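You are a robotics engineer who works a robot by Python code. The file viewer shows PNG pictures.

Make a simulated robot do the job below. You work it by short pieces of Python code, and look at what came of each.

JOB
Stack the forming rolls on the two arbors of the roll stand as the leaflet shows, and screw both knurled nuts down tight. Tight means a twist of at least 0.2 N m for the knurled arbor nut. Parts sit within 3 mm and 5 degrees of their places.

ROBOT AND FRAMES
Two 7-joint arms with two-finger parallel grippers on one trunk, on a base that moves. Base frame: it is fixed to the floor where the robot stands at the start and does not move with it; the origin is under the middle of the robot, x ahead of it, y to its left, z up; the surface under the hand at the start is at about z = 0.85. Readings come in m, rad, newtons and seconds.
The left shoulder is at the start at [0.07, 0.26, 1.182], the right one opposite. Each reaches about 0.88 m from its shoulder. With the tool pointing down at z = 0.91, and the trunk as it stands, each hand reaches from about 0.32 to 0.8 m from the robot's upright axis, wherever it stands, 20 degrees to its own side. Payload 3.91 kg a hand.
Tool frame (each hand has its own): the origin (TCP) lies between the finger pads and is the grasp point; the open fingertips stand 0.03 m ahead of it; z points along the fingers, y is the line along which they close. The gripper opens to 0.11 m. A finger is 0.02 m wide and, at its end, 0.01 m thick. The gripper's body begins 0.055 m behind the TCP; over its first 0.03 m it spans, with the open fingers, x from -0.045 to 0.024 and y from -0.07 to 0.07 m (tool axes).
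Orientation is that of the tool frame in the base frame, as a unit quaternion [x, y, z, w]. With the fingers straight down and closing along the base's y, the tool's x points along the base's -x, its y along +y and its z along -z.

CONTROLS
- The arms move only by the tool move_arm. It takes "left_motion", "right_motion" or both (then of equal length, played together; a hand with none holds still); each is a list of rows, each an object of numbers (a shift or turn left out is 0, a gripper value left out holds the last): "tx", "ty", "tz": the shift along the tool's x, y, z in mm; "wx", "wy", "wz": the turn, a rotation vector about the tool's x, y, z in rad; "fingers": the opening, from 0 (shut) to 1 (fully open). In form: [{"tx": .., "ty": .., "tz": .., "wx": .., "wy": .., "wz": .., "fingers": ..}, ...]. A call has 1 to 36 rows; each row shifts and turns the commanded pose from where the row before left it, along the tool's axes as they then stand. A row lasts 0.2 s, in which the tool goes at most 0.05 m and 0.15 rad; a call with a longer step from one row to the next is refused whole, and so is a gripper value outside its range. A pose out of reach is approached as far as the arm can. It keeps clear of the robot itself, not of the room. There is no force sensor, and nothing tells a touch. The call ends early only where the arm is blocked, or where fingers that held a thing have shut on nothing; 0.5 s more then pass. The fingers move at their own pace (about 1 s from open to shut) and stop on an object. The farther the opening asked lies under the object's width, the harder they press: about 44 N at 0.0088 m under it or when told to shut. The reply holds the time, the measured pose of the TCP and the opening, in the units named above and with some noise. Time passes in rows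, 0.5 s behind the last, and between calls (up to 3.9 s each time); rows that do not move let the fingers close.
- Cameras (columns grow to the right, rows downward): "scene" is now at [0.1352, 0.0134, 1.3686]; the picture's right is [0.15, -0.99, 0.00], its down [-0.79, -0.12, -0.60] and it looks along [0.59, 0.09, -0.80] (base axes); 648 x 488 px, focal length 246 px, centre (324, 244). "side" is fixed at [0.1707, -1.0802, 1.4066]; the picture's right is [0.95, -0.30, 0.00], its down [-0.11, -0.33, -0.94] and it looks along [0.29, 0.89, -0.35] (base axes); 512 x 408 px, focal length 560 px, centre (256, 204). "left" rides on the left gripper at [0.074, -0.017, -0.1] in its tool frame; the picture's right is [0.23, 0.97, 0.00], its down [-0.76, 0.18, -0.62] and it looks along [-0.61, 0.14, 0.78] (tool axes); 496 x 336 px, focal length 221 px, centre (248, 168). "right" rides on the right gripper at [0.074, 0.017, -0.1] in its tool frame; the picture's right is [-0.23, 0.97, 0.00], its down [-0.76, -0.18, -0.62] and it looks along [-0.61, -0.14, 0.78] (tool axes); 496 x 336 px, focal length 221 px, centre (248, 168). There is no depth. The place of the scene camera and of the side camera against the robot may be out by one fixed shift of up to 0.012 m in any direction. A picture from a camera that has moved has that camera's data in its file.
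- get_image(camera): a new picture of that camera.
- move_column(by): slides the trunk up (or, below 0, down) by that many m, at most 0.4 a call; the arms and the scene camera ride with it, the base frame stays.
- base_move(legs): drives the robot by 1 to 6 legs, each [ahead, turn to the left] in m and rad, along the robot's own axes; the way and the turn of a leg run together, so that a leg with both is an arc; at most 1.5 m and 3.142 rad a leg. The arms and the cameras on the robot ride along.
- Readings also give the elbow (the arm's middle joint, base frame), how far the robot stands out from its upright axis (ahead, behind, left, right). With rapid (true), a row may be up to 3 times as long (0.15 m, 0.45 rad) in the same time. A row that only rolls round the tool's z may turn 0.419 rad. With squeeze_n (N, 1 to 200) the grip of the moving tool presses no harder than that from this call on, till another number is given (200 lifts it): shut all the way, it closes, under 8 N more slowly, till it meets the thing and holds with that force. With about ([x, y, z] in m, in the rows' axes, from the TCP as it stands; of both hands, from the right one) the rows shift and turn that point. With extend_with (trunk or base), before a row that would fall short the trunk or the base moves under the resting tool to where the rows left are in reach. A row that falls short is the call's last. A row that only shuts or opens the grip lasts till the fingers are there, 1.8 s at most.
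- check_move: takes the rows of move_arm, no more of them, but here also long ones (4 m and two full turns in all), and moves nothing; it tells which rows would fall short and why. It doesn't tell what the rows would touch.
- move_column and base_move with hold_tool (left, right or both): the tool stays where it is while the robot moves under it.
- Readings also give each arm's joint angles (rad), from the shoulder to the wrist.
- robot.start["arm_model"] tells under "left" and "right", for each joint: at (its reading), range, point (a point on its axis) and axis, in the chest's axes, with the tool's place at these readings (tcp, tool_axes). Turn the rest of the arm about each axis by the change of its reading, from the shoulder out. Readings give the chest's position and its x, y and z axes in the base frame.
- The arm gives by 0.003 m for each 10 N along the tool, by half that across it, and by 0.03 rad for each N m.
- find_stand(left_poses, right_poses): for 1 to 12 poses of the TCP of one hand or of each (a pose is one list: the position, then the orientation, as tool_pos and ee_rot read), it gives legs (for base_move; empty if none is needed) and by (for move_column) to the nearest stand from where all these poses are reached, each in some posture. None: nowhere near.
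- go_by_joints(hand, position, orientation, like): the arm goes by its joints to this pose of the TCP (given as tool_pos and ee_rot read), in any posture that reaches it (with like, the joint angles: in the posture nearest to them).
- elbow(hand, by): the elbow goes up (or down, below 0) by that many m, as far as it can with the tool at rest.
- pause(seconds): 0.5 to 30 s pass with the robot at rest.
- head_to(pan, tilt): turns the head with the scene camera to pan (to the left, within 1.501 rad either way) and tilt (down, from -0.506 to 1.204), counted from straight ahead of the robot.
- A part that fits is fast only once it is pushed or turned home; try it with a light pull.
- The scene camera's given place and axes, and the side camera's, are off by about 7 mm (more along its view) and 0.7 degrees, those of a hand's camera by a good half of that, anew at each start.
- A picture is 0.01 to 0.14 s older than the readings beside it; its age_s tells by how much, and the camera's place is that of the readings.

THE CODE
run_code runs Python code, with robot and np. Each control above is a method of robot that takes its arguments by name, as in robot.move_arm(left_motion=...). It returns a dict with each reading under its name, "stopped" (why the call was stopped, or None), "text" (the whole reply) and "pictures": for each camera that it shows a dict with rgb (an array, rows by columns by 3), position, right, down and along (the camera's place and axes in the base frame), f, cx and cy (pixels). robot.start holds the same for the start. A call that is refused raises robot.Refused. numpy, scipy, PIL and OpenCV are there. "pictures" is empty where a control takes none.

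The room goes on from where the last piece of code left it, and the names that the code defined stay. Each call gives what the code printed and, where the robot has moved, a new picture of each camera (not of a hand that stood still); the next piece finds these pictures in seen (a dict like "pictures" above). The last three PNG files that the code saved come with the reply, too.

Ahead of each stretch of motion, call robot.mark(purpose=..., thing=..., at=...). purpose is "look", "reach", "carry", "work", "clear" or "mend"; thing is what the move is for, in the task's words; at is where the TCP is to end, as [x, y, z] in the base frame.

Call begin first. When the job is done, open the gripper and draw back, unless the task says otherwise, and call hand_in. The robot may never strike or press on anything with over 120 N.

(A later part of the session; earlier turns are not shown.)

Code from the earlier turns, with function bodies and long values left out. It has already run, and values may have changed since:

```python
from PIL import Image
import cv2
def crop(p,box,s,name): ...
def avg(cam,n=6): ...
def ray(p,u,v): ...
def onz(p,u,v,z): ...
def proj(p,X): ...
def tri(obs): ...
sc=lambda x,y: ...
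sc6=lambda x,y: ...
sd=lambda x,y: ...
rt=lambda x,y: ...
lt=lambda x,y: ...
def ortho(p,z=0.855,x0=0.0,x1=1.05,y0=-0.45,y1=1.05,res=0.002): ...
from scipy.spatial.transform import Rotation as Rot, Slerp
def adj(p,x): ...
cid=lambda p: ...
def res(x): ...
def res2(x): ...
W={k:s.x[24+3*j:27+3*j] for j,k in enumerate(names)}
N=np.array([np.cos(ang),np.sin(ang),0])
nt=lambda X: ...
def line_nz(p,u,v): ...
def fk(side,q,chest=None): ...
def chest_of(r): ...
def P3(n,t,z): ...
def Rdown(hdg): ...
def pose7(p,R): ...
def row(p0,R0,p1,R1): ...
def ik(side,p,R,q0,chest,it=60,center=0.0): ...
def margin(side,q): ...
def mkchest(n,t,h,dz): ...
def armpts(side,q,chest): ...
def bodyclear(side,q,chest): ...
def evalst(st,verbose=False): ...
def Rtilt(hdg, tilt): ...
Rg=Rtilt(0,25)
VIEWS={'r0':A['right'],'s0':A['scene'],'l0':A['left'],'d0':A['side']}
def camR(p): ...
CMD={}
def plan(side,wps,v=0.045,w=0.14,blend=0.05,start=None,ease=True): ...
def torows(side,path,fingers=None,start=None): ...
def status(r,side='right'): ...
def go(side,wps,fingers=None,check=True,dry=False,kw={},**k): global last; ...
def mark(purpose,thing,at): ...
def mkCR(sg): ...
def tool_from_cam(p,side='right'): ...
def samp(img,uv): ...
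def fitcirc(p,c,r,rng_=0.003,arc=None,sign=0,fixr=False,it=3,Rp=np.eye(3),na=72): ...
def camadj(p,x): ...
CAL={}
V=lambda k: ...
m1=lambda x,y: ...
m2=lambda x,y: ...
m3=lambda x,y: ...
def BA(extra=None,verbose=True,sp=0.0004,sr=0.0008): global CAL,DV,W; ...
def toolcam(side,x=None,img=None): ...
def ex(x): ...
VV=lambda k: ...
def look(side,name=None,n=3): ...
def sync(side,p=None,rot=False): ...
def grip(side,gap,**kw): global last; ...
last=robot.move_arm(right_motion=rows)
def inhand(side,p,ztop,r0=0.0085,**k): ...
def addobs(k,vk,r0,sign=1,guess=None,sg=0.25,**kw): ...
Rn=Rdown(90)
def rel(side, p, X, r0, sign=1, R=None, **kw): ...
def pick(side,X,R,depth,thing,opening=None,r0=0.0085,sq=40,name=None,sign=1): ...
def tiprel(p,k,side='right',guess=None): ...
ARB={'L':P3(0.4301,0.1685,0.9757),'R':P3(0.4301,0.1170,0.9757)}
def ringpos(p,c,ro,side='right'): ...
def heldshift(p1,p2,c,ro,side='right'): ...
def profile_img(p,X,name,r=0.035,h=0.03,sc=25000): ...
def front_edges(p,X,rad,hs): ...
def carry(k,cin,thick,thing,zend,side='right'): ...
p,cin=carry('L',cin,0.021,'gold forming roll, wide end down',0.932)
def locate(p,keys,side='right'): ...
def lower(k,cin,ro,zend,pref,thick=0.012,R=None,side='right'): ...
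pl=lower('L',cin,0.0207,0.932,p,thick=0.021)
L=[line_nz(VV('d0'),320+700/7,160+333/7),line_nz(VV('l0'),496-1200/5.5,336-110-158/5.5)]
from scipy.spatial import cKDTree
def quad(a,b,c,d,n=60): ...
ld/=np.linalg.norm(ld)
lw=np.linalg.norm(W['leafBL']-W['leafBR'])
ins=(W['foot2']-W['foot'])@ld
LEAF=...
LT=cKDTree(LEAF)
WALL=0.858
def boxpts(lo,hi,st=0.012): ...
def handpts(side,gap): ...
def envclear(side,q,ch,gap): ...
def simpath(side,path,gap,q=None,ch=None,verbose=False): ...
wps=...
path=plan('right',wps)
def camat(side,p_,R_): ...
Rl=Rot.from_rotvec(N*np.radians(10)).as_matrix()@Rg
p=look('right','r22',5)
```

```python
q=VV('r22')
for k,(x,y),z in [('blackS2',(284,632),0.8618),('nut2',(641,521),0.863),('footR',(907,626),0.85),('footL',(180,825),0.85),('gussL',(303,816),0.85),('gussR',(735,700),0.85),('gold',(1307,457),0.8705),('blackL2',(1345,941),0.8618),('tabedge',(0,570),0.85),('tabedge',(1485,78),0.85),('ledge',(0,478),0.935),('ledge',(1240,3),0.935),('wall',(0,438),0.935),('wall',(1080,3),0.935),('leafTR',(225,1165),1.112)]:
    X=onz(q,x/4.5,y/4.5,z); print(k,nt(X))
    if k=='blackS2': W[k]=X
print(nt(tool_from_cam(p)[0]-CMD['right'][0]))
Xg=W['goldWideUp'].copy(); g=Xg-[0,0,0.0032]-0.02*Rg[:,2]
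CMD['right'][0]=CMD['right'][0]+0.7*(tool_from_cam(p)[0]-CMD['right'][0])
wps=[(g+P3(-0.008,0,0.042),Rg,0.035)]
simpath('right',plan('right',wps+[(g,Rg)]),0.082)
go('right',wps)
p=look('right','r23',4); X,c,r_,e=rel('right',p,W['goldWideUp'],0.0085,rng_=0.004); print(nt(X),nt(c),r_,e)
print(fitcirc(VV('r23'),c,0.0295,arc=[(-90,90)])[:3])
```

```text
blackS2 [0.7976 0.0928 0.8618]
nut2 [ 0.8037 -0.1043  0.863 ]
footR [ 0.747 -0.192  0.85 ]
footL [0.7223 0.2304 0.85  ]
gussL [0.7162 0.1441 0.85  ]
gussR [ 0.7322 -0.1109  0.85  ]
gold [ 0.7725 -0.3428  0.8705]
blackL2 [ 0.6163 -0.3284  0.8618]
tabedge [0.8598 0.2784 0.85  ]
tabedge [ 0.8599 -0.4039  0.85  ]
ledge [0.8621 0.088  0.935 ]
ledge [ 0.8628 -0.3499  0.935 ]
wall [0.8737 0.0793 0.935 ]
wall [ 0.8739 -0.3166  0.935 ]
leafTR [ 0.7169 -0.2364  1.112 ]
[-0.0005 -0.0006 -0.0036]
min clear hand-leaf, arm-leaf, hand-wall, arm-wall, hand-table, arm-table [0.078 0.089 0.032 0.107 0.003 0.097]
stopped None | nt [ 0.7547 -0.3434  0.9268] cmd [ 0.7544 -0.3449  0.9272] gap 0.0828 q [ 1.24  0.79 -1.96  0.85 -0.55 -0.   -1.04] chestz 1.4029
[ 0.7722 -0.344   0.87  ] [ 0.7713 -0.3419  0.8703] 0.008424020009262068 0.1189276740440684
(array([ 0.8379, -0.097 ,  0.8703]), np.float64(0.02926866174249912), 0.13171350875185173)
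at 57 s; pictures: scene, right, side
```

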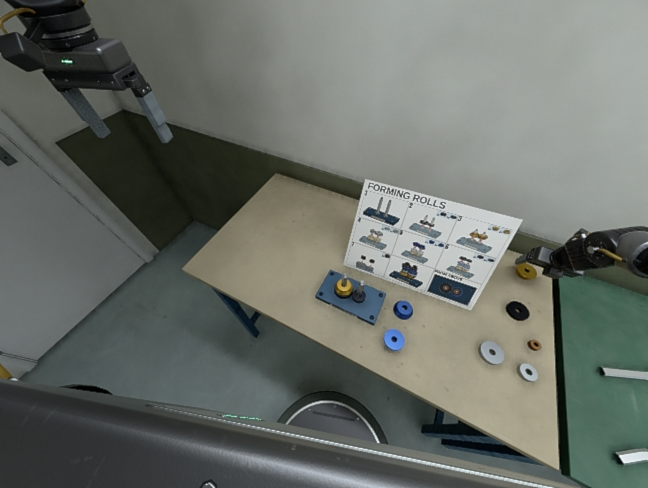

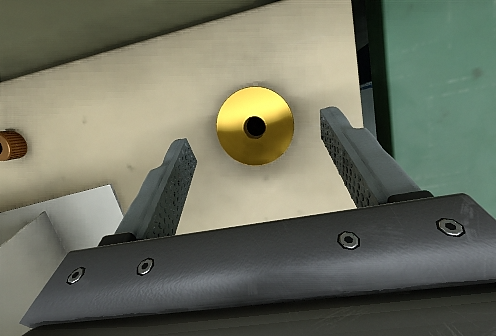

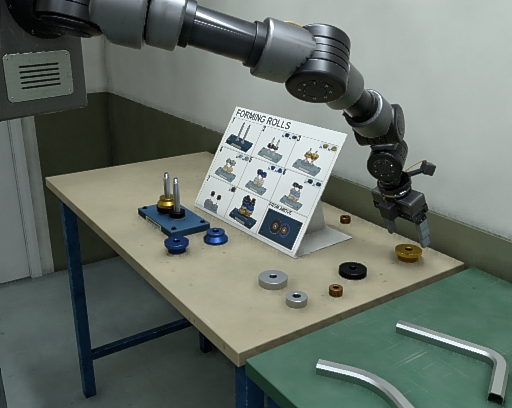

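```python
def inhand_t(side,p,c0,Rp,r0=0.0085,sign=1):
    tc=toolcam(side,img=p['rgb'])
    c,r_,e,_=fitcirc(tc,c0,r0,sign=sign,rng_=0.004,Rp=Rp); c,r_,e,_=fitcirc(tc,c,r_,sign=sign,rng_=0.002,Rp=Rp)
    return c,r_,e
g=X-[0,0,0.0032]-0.0215*Rg[:,2]; c0=Rg.T@(X-g); Rp=Rg.T
go('right',[(g,Rg,0.02)],fingers=0.078)
p=look('right','r24'); print('err',nt(tool_from_cam(p)[0]-g)*1000)
c,r_,e=inhand_t('right',p,c0,Rp); print(c0,c,r_,e, fitcirc(toolcam('right',img=p['rgb']),c,0.0295,arc=[(-70,70),(110,250)],Rp=Rp)[:3])
if np.linalg.norm(c-c0)<0.004 and e<0.3:
    grip('right',0.0,squeeze_n=40)
    p=look('right','r25'); cin,r_,e=inhand_t('right',p,c0,Rp); print(cin,r_,e)
crop(p,(160,60,360,220),5,'a.png')
```

```text
stopped None | nt [ 0.762  -0.3412  0.8869] cmd [ 0.7632 -0.344   0.8863] gap 0.0781 q [ 1.13  0.65 -1.97  0.56 -0.48  0.13 -1.07] chestz 1.4029
err [-0.5932  2.6813 -0.6357]
[0.0014 0.     0.0186] [0.0015 0.0011 0.0187] 0.008328799046572367 0.09778231107891636 (array([0.0013, 0.0009, 0.0186]), np.float64(0.029325698106468845), 0.1080653611908386)
stopped None | nt [ 0.7624 -0.3415  0.8869] cmd [ 0.7632 -0.344   0.8863] gap 0.0593 q [ 1.13  0.65 -1.97  0.55 -0.48  0.14 -1.07] chestz 1.403
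[ 0.0009 -0.0001  0.0184] 0.008592302932615889 0.1044582925951703
at 59 s; pictures: scene, right, side, a.png
```

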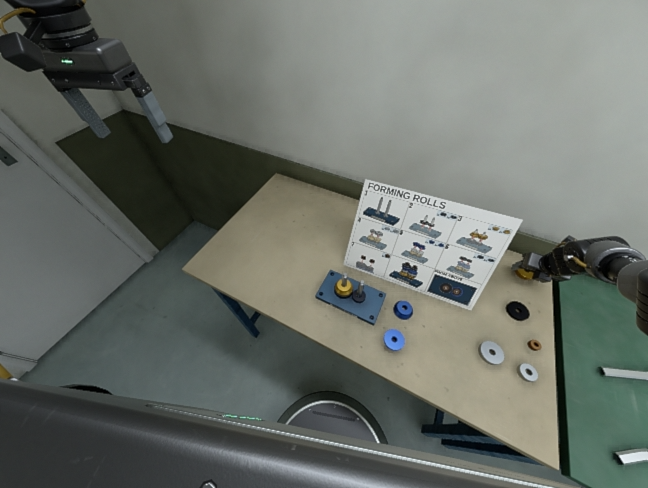

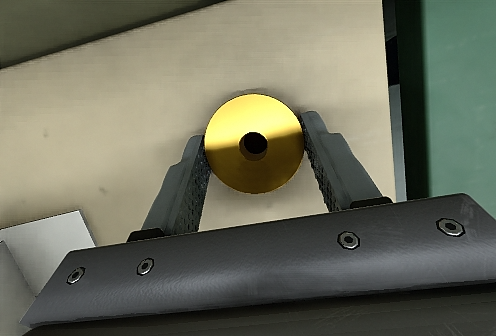

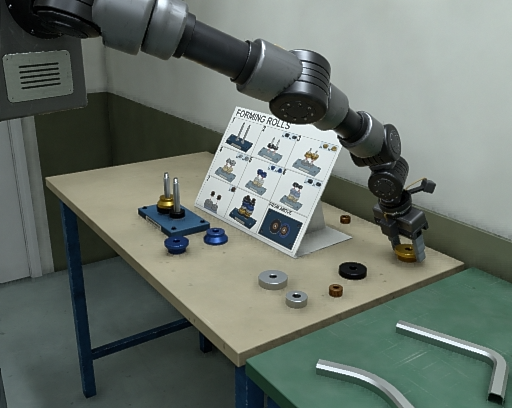

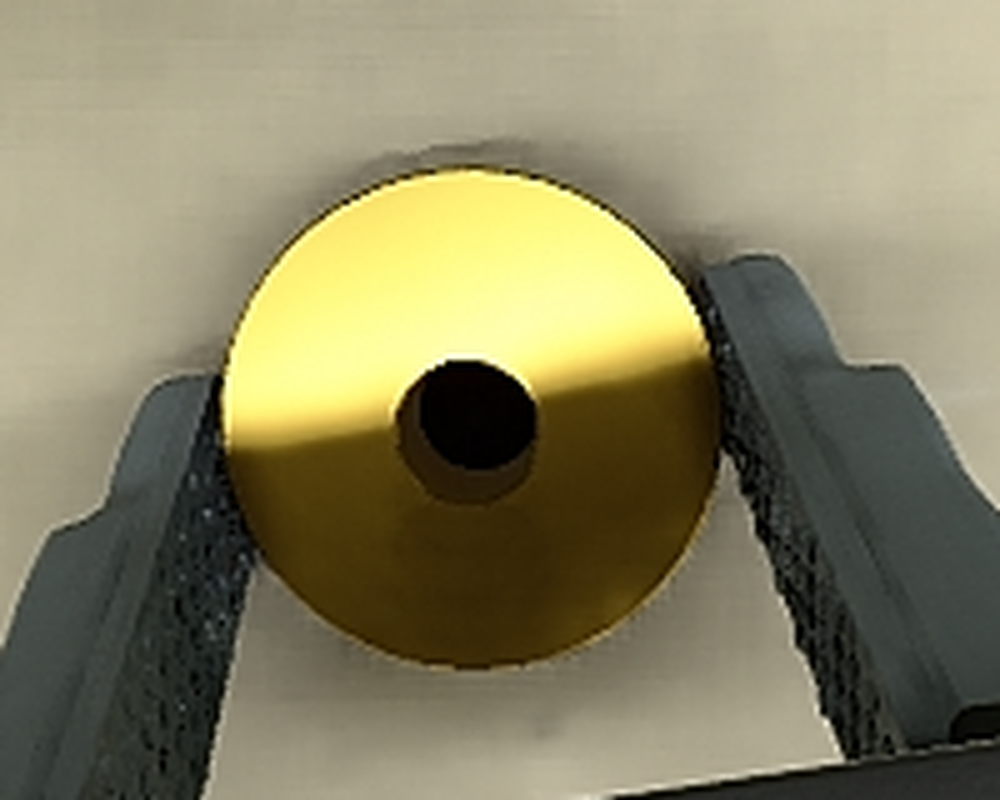

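```python
Rt90=Rtilt(90,25); p0=nt(CMD['right'][0]); tgt=ARB['R']-Rt90@cin; tz=tgt[2]+0.021
wps=[(P3(p0[0]-0.008,p0[1],p0[2]+0.04),Rg,0.03),(P3(0.55,-0.32,0.975),Rtilt(30,25)),(P3(0.45,-0.19,1.005),Rtilt(60,25)),(P3(0.43,0.04,tz+0.016),Rt90),(np.r_[tgt[:2],tz+0.015],Rt90,0.035),(np.r_[tgt[:2],tz+0.007],Rt90,0.01)]
simpath('right',plan('right',wps),0.06)
go('right',wps+[(tgt-[0,0,0.067],Rt90)],dry=True)
mark('carry','gold forming roll, wide end up',tgt-[0,0,0.067])
go('right',wps)
p=look('right','r26'); cin,r_,e=inhand_t('right',p,cin,Rp); print(cin,r_,e)
tiprel(p,'L'); tiprel(p,'R'); t,R=locate(p,['arbL','arbR'])
crop(p,(180,0,330,225),4.5,'a.png')
```

```text
min clear hand-leaf, arm-leaf, hand-wall, arm-wall, hand-table, arm-table [0.068 0.089 0.033 0.108 0.012 0.106]
22 every row is in reach
stopped None | nt [0.4318 0.1103 1.0225] cmd [0.4302 0.1084 1.0196] gap 0.0593 q [ 1.48  0.35 -1.97  1.88 -0.74 -0.29 -1.43] chestz 1.4003
[ 0.0011 -0.0001  0.0185] 0.00865841695317856 0.07983532226928103
tip L in cmd frame [0.4293 0.1699 0.9732] by reading [0.4307 0.1699 0.9753] 10.4 0.1
tip R in cmd frame [0.4294 0.1178 0.9732] by reading [0.4307 0.1177 0.9753] 10.28 0.11
   arbL [0.4 1.4 0. ] 10.4 0.1 True
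   arbR [0.5 0.8 0. ] 10.3 0.11 True
located [0.431  0.1074 1.0202] minus cmd [ 0.8 -1.   0.6] rot [ 0.0016 -0.0008  0.0024] cost 0.9
at 64 s; pictures: scene, right, side, a.png
```

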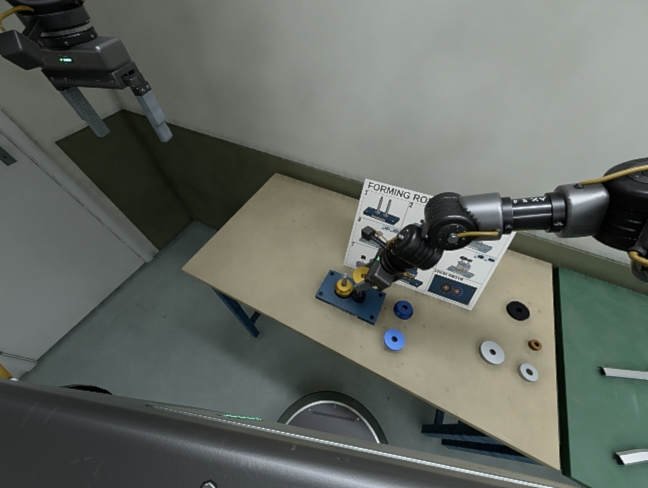

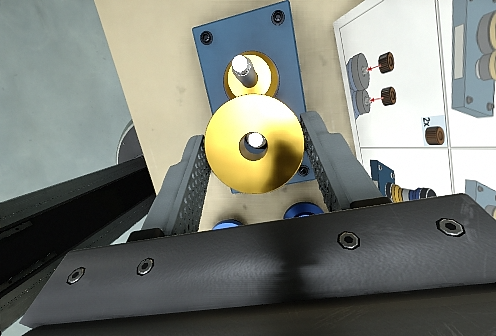

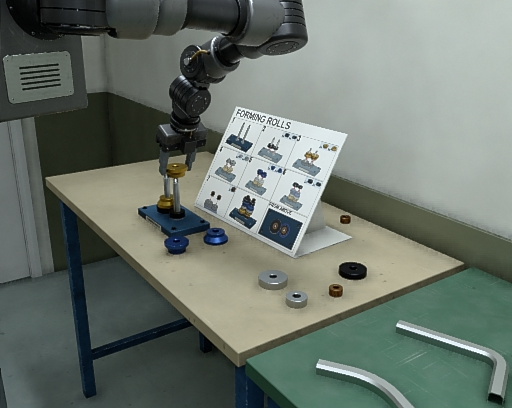

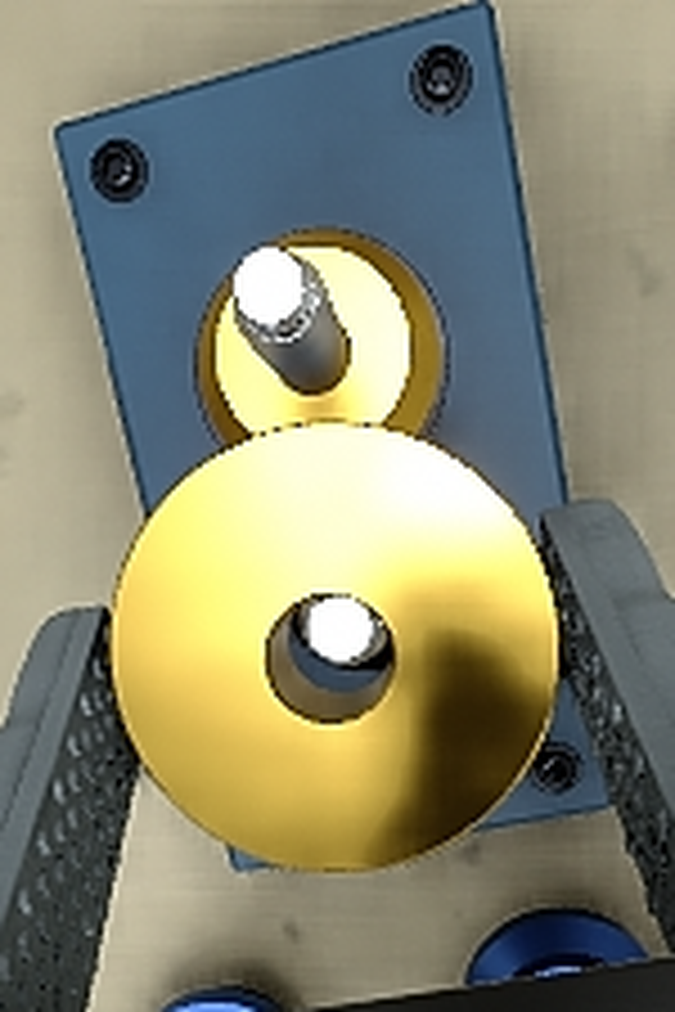

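```python
CMD['right'][0]=CMD['right'][0]+P3(0.0006,-0.0005,0.001)
RP=np.eye(3)
def ringpos(p,c,ro,side='right'):
    return fitcirc(toolcam(side,img=p['rgb']),c,ro,arc=[(-65,-35),(35,65),(125,235)],fixr=True,rng_=0.002,Rp=RP)[0]
RP=Rp
tgt=ARB['R']-Rt90@cin
pl=lower('R',cin,0.0295,tgt[2]-(0.9753-0.9092),p,thick=0.021,R=Rt90)
mark('clear','gold forming roll, wide end up',P3(0.43,0.05,0.97))
grip('right',0.072)
p=look('right','r27'); print('move in picture',ringpos(p,cin,0.0295)-ringpos(pl,cin,0.0295))
RP=np.eye(3)
crop(look('side',n=1),(130,150,230,240),8,'c.png')
```

```text
stopped None | nt [0.4308 0.1113 0.9953] cmd [0.4302 0.1082 0.9936] gap 0.0593 q [ 1.42  0.34 -1.99  1.82 -0.7  -0.31 -1.49] chestz 1.4003
err [-0.5066  1.0486  1.5887] shift 0.07369430421567935
stopped None | nt [0.4316 0.1108 0.9279] cmd [0.4302 0.1082 0.9255] gap 0.0593 q [ 1.3   0.31 -2.05  1.67 -0.57 -0.32 -1.63] chestz 1.4013
err [-0.7343  2.0332  2.1127] shift 0.042556595136783566
stopped None | nt [0.4299 0.1124 0.9268] cmd [0.4302 0.1082 0.9255] gap 0.0721 q [ 1.29  0.3  -2.05  1.67 -0.57 -0.32 -1.63] chestz 1.4012
move in picture [-0.0009  0.0002 -0.0004]
at 68 s; pictures: scene, right, side, a.png, b.png, c.png
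```

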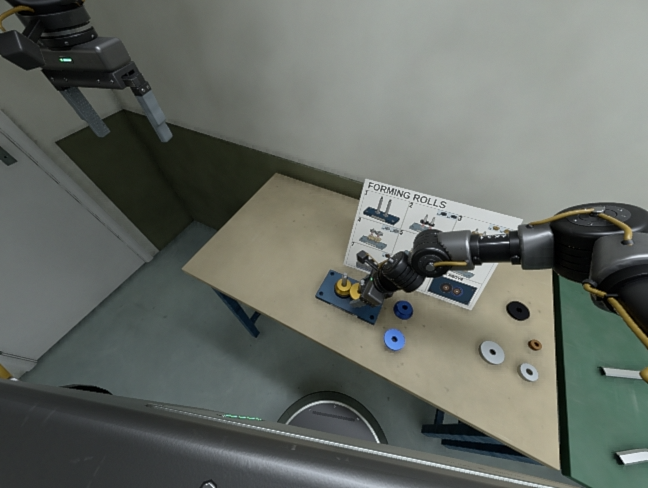

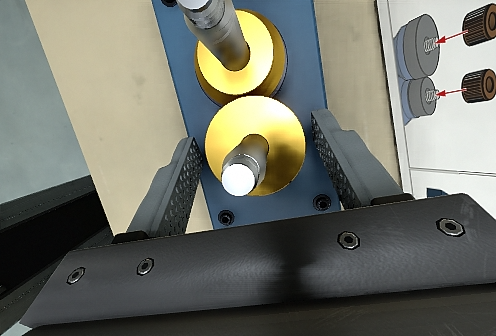

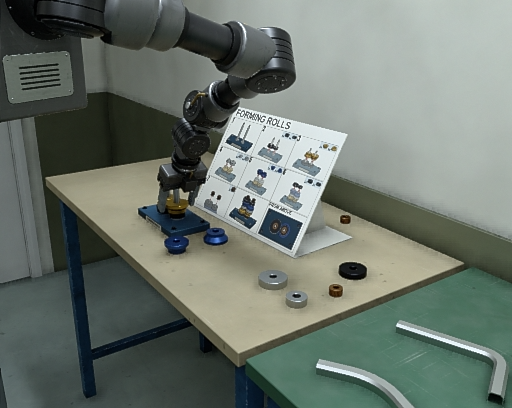

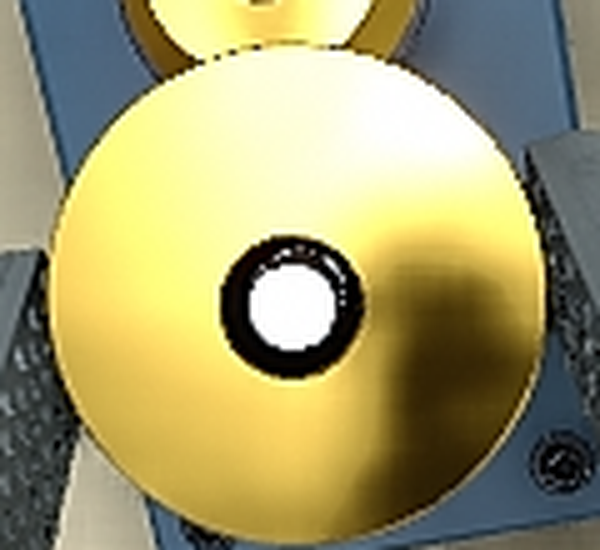

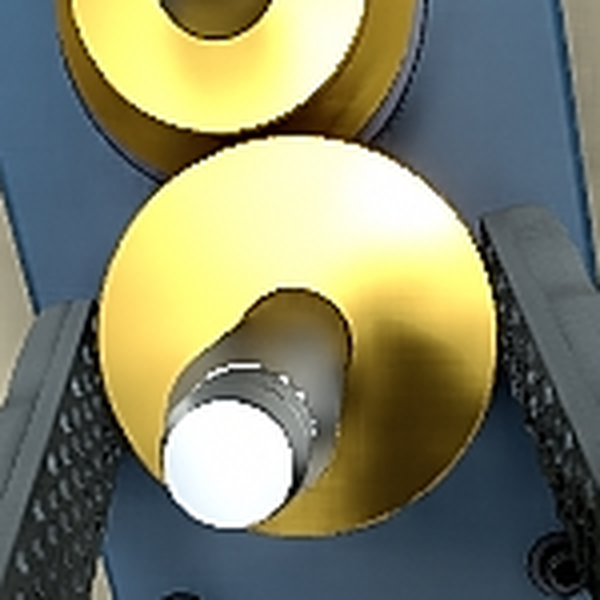

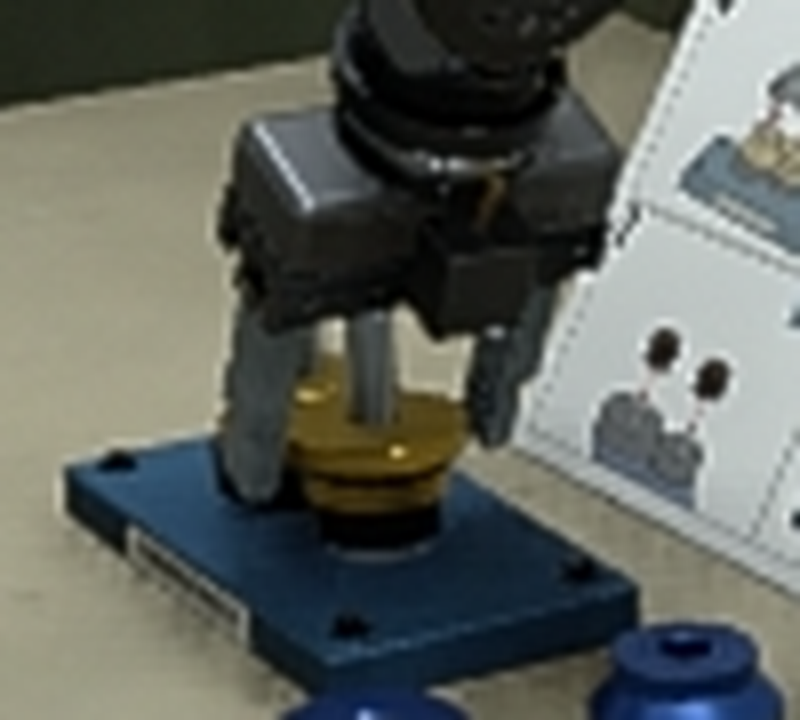

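```python
def fetch(k,thing,opening,depth,R=None,zup=0.02):
    R=Rn if R is None else R
    p0=nt(CMD['right'][0]); b=nt(W[k]); R0=CMD['right'][1]; zg=b[2]+0.03-depth
    mark('reach',thing,P3(b[0],b[1],zg))
    wps=[(P3(p0[0],p0[1]-0.005,p0[2]+zup),R0,0.025),(P3(0.43,0.05,p0[2]+zup+0.012),R0),(P3(b[0],b[1]+min(0.03,(0.05-b[1])/4),zg+0.06),R),(P3(b[0],b[1],zg+0.033),R,0.03)]
    simpath('right',plan('right',wps),opening)
    go('right',wps,fingers=opening)
    p=look('right'); X,c,r_,e=rel('right',p,W[k],0.0085,rng_=0.004); print(nt(X),nt(c),r_,e)
    if e>0.3 or abs(r_-0.0085)>0.0007 or np.linalg.norm(c-W[k])>0.005: raise RuntimeError('not where expected')
    return X
th='small silver forming roll'
X=fetch('silverS',th,0.064,0.009)
crop(look('side',n=1),(130,160,230,240),8,'b.png')
cin,pin=pick('right',X,Rn,0.009,th)
p,cin=carry('L',cin,0.014,th,0.944)
tiprel(p,'R'); t,R=locate(p,['arbR','blueWideUp'])
```

```text
min clear hand-leaf, arm-leaf, hand-wall, arm-wall, hand-table, arm-table [0.083 0.145 0.352 0.332 0.037 0.14 ]
stopped None | nt [ 0.4415 -0.3556  0.9179] cmd [ 0.4402 -0.3593  0.9174] gap 0.0641 q [ 1.31  1.22 -2.14  1.86 -0.8  -0.29 -2.27] chestz 1.4017
[ 0.4394 -0.3612  0.8635] [ 0.4406 -0.36    0.8634] 0.008413185414247886 0.09436793332337576
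stopped None | nt [ 0.4396 -0.3582  0.8841] cmd [ 0.4394 -0.3612  0.8845] gap 0.0641 q [ 1.22  1.17 -2.14  1.78 -0.7  -0.29 -2.31] chestz 1.4017
err [ 0.1374  0.7178 -0.0694]
before [0.0003 0.0015 0.021 ] 0.008570662427977997 0.0874819944362065
stopped None | nt [ 0.4398 -0.3584  0.8845] cmd [ 0.4394 -0.3612  0.8845] gap 0.0411 q [ 1.22  1.17 -2.14  1.78 -0.7  -0.29 -2.31] chestz 1.4017
after [ 0.0006 -0.0002  0.021 ] 0.008540516706624018 0.0768763724931093
stopped None | nt [0.4305 0.1707 1.0191] cmd [0.4303 0.1679 1.0173] gap 0.0411 q [ 1.49 -0.09 -1.89  1.38 -1.24 -0.02 -1.35] chestz 1.4018
in hand [ 0.0007 -0.0001  0.021 ] 0.008714300155109028 0.11509489952692478
tip R in cmd frame [0.4297 0.1163 0.9732] by reading [0.4305 0.1177 0.9753] 10.39 0.12
   arbR [0.3 0.4 0. ] 10.4 0.12 True
   blueWideUp [0.4 0.5 0. ] 16.5 0.17 True
located [0.4308 0.1691 1.0197] minus cmd [0.6 1.2 2.4] rot [0.0027 0.0015 0.0005] cost 0.0
at 77 s; pictures: scene, right, side, b.png, a.png
```

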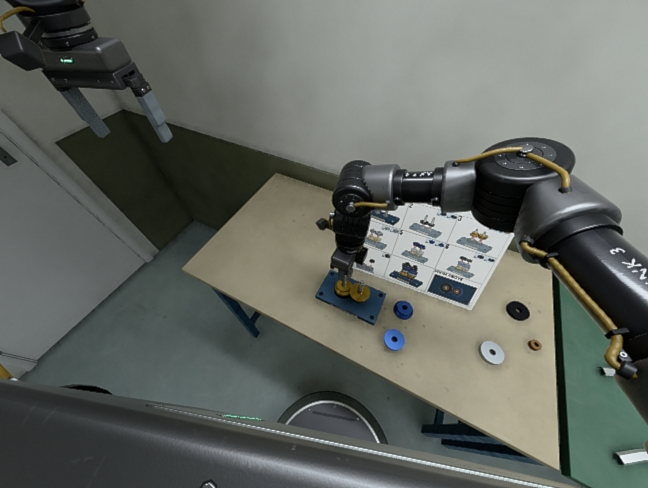

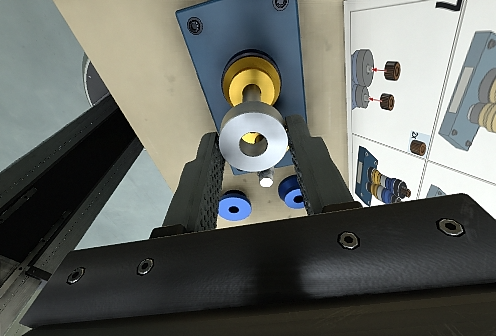

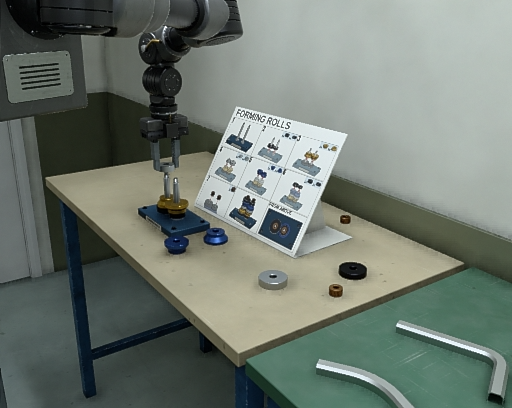

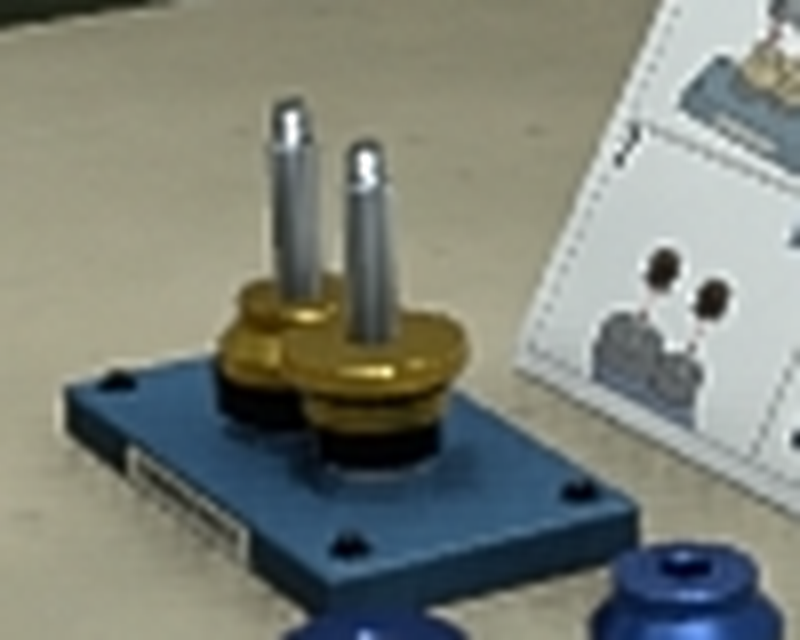

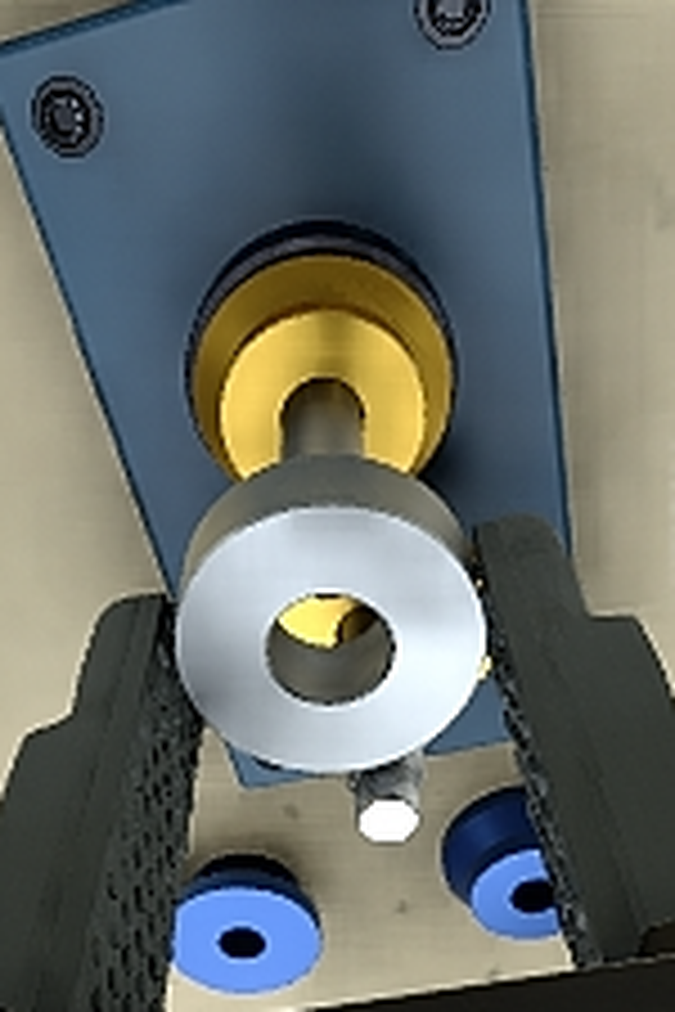

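```python
def correct(t,gain=0.75,side='right'): CMD[side][0]=CMD[side][0]+gain*(t-CMD[side][0])
def letgo(thing,gap,cin,ro,pl):
    mark('clear',thing,CMD['right'][0]+[0,0,0.02]); grip('right',gap)
    p=look('right'); print('move in picture',ringpos(p,cin,ro)-ringpos(pl,cin,ro)); crop(p,(180,20,330,210),4,'b.png')
correct(t)
pl=lower('L',cin,0.0207,0.9445,p,thick=0.014)
letgo(th,0.056,cin,0.0207,pl)
th='large silver forming roll'
X=fetch('silverL',th,0.082,0.009)
crop(look('side',n=1),(130,160,230,240),8,'c.png')
cin,pin=pick('right',X,Rn,0.009,th)
p,cin=carry('R',cin,0.014,th,0.9445)
tiprel(p,'L'); t,R=locate(p,['arbL','blueWideUp'])
```

```text
stopped None | nt [0.4316 0.17   0.9903] cmd [0.4302 0.1678 0.9913] gap 0.0411 q [ 1.44 -0.1  -1.93  1.33 -1.21 -0.04 -1.38] chestz 1.4018
err [ 0.0766  0.6452 -1.2119] shift 0.2217284275472777
stopped None | nt [0.4311 0.17   0.947 ] cmd [0.4302 0.1678 0.9445] gap 0.0411 q [ 1.36 -0.12 -1.98  1.23 -1.14 -0.07 -1.44] chestz 1.4018
err [ 0.5017 -0.0478  2.9446] shift 0.20384171723952707
stopped None | nt [0.4301 0.1683 0.9426] cmd [0.4302 0.1678 0.9445] gap 0.0564 q [ 1.35 -0.12 -1.98  1.23 -1.13 -0.08 -1.45] chestz 1.4015
move in picture [-0.0031 -0.0007  0.    ]
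min clear hand-leaf, arm-leaf, hand-wall, arm-wall, hand-table, arm-table [0.082 0.151 0.343 0.32  0.037 0.14 ]
stopped None | nt [ 0.4479 -0.2701  0.9159] cmd [ 0.4494 -0.2701  0.9175] gap 0.0822 q [ 1.33  1.   -2.14  1.9  -0.85 -0.35 -2.02] chestz 1.4014
[ 0.4504 -0.2701  0.864 ] [ 0.4483 -0.2715  0.8635] 0.00855607941900348 0.10386225289486448
stopped None | nt [ 0.4499 -0.2657  0.8826] cmd [ 0.4504 -0.2701  0.885 ] gap 0.0822 q [ 1.25  0.96 -2.14  1.81 -0.78 -0.35 -2.07] chestz 1.4014
err [-1.6542  2.1847 -2.5103]
before [-0.0039 -0.0003  0.021 ] 0.008651353209543685 0.10209691592177969
stopped None | nt [ 0.4501 -0.2657  0.8826] cmd [ 0.4504 -0.2701  0.885 ] gap 0.0588 q [ 1.25  0.96 -2.14  1.81 -0.78 -0.35 -2.07] chestz 1.4014
after [-0.004  -0.0004  0.021 ] 0.008673995692813026 0.10963690310921997
stopped None | nt [0.4303 0.1241 1.0162] cmd [0.4305 0.121  1.0173] gap 0.0588 q [ 1.5   0.03 -1.91  1.56 -1.23 -0.07 -1.29] chestz 1.4014
in hand [-0.0039 -0.0004  0.021 ] 0.008792498778684894 0.08463048547951643
tip L in cmd frame [0.4308 0.1674 0.9773] by reading [0.4298 0.1697 0.9753] 9.88 0.06
   arbL [-0.4  1.   0. ] 9.9 0.06 True
   blueWideUp [0.2 1.8 0. ] 16.4 0.14 True
located [0.43   0.1224 1.0162] minus cmd [-0.5  1.5 -1.1] rot [0.0004 0.0035 0.0015] cost 0.6
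at 90 s; pictures: scene, right, side, b.png, c.png, a.png
```

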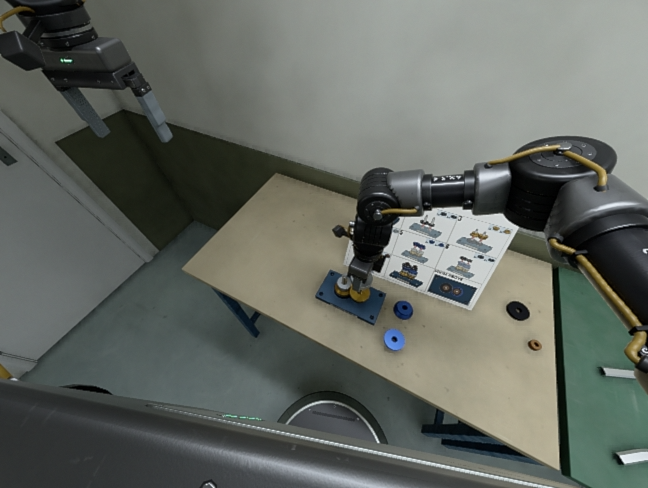

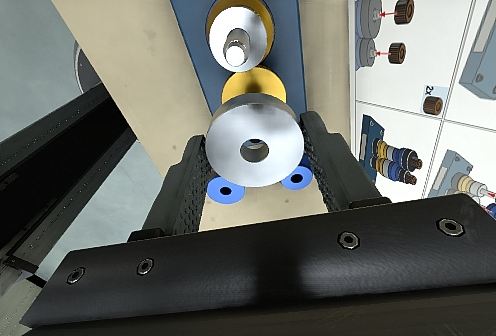

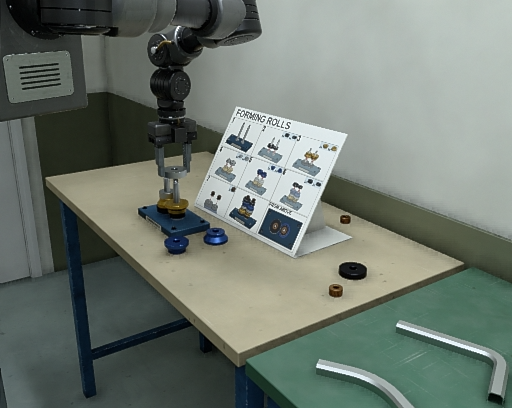

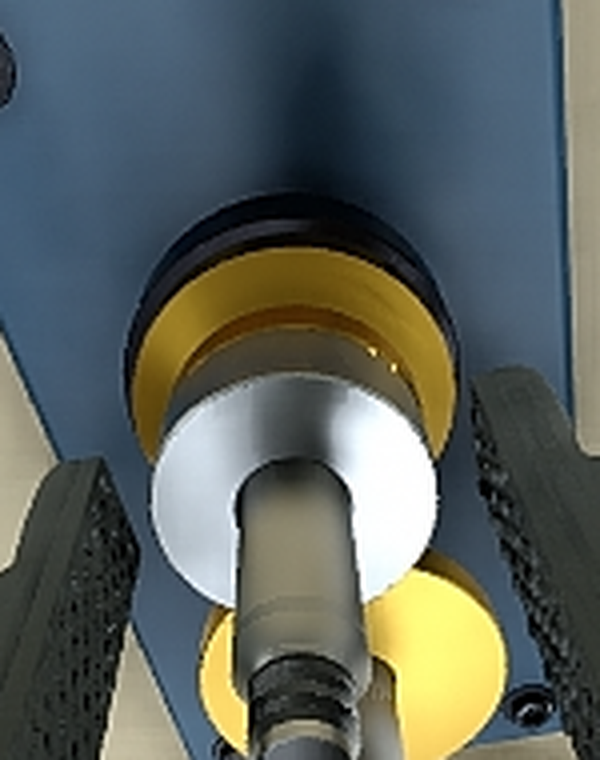

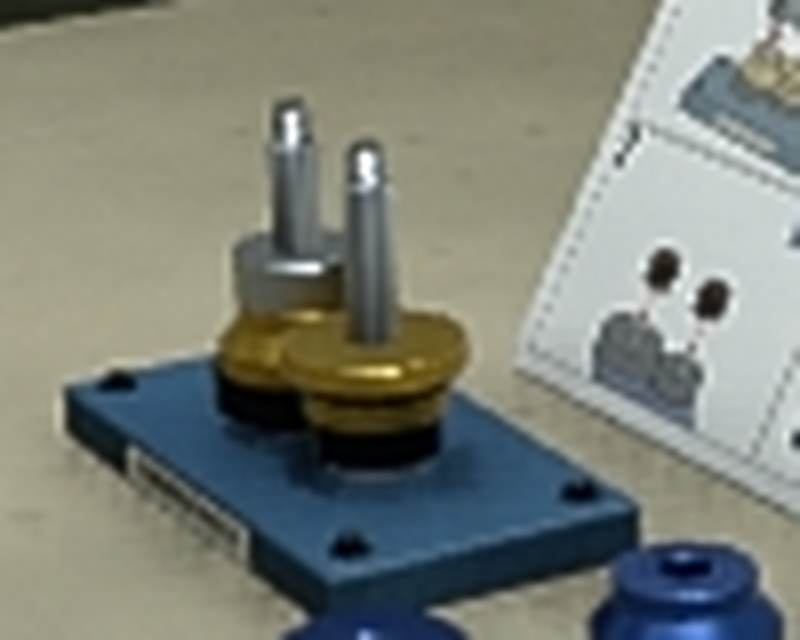

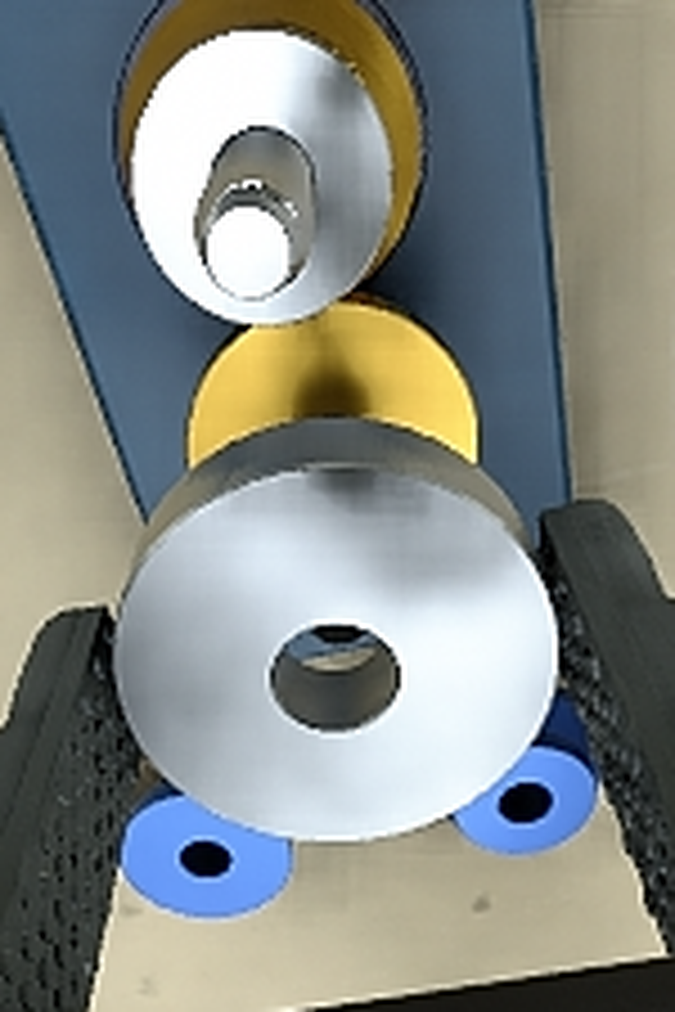

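```python
def refine_depth(p,c,rtrue,side='right',Rp=np.eye(3)):
    tc=toolcam(side,img=p['rgb']); c2,r_,e,_=fitcirc(tc,c,rtrue,arc=[(-70,70),(110,250)],rng_=0.0015,Rp=Rp)
    o=tc['position']; c3=o+((c+c2)/2-o)*rtrue/r_; print('outer',c2,r_,e,'->',c3); return c3
refine_depth(VIEWS['r9'],np.array([-0.0006,0,0.0225]),0.0297)
refine_depth(VIEWS['r20'],np.array([-0.0012,0,0.0235]),0.0207)
refine_depth(VIEWS['r26'],np.array([0.0011,0,0.0185]),0.02965,Rp=Rp)
c3=refine_depth(p,cin,0.0294); refine_depth(pin,cin,0.0294)
for z in (0.921,0.923,0.925,0.927): print(z,(proj(VV('d0'),np.r_[ARB['L'][:2],z])[0]-[130,160])*8,(proj(VV('d0'),np.r_[ARB['R'][:2],z-0.014])[0]-[130,160])*8)
q=camadj(VIEWS['r21'],CAL['r'])
for z in (0.907,0.909,0.911): print(z,[ (nt(a[0]),a[1]) for a in [fitcirc(q,np.r_[ARB['L'][:2],z],0.0207,arc=[(40,320)])]])
q=camadj(VIEWS['r27'],CAL['r'])
for z in (0.907,0.909,0.911): print(z,[ (nt(a[0]),a[1]) for a in [fitcirc(q,np.r_[ARB['R'][:2],z],0.0296)]])
```

```text
outer [-0.0003 -0.0001  0.0225] 0.0297319695843072 0.1701530755044596 -> [-0.0004 -0.      0.0224]
outer [-0.0012 -0.0001  0.0235] 0.020531233329136925 0.10968283673879961 -> [-0.0018 -0.0002  0.0244]
outer [ 0.0009 -0.0001  0.0184] 0.029425368752324977 0.09100746180236603 -> [ 0.0005 -0.0002  0.0193]
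outer [-0.0039 -0.0004  0.021 ] 0.02998815955396043 0.11140029563401835 -> [-0.0025 -0.0001  0.0188]
outer [-0.0039 -0.0004  0.021 ] 0.030026618691017307 0.08422326680980648 -> [-0.0024 -0.0001  0.0186]
0.921 [299.0883 261.61  ] [373.8831 347.8467]
0.923 [298.7774 255.7783] [373.6012 341.9139]
0.925 [298.4661 249.941 ] [373.319  335.9754]
0.927 [298.1546 244.0982] [373.0366 330.031 ]
0.907 [(array([0.4303, 0.1665, 0.907 ]), np.float64(0.021475892086782317))]
0.909 [(array([0.4306, 0.1678, 0.909 ]), np.float64(0.02110539957390104))]
0.911 [(array([0.4308, 0.1691, 0.911 ]), np.float64(0.020734945863769394))]
0.907 [(array([0.4301, 0.118 , 0.907 ]), np.float64(0.030308755626463808))]
0.909 [(array([0.4303, 0.1183, 0.909 ]), np.float64(0.02984999116503269))]
0.911 [(array([0.4305, 0.1185, 0.911 ]), np.float64(0.02939112296070163))]
at 90 s; pictures: none, as the robot has not moved
```

```python
cin=np.array([-0.0027,-0.0001,0.0191]); correct(t)
pl=lower('R',cin,0.0294,0.945,p,thick=0.014)
letgo(th,0.07,cin,0.0294,pl)
th='blue forming roll, wide end down'
X=fetch('blueWideDown',th,0.064,0.0065)
crop(look('side',n=1),(130,160,240,260),8,'c.png')
q=VV('r11'); Xg=fitcirc(q,W['blueWideDown'],0.0085,sign=1)[0]
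im=cv2.resize(q['rgb'][175:225,270:330],None,fx=16,fy=16,interpolation=cv2.INTER_CUBIC)
for rad,hs,colr in [(0.022,[0,0.004,0.006,0.008],(255,0,0)),(0.028,[0.014,0.016,0.018,0.023],(0,255,0))]:
    for u in front_edges(q,Xg,rad,hs): cv2.circle(im,tuple(int(a) for a in (u-[270,175])*16),4,colr,-1)
Image.fromarray(im).save('a.png')
```

```text
stopped None | nt [0.4306 0.1208 0.9901] cmd [0.4302 0.1197 0.9894] gap 0.0588 q [ 1.46  0.02 -1.96  1.53 -1.17 -0.09 -1.32] chestz 1.4013
err [0.1333 1.1071 0.4611] shift 0.14031258784310574
stopped None | nt [0.4311 0.121  0.9457] cmd [0.4302 0.1197 0.945 ] gap 0.0588 q [ 1.38  0.   -2.    1.43 -1.11 -0.13 -1.38] chestz 1.4014
err [-0.2116 -0.3003  0.2831] shift 0.11941727638343017
stopped None | nt [0.4286 0.1204 0.9461] cmd [0.4302 0.1197 0.945 ] gap 0.0695 q [ 1.38  0.   -2.    1.44 -1.11 -0.13 -1.38] chestz 1.4014
move in picture [-0.0008  0.0013  0.    ]
min clear hand-leaf, arm-leaf, hand-wall, arm-wall, hand-table, arm-table [0.061 0.125 0.33  0.323 0.049 0.152]
stopped None | nt [ 0.4617 -0.0199  0.9276] cmd [ 0.4622 -0.0197  0.9291] gap 0.0639 q [ 1.37  0.36 -2.05  1.68 -1.03 -0.24 -1.53] chestz 1.4014
[ 0.4626 -0.0186  0.873 ] [ 0.4621 -0.0206  0.8726] 0.008629610595652258 0.05976403071651041
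at 96 s; pictures: scene, right, side, b.png, c.png, a.png
```

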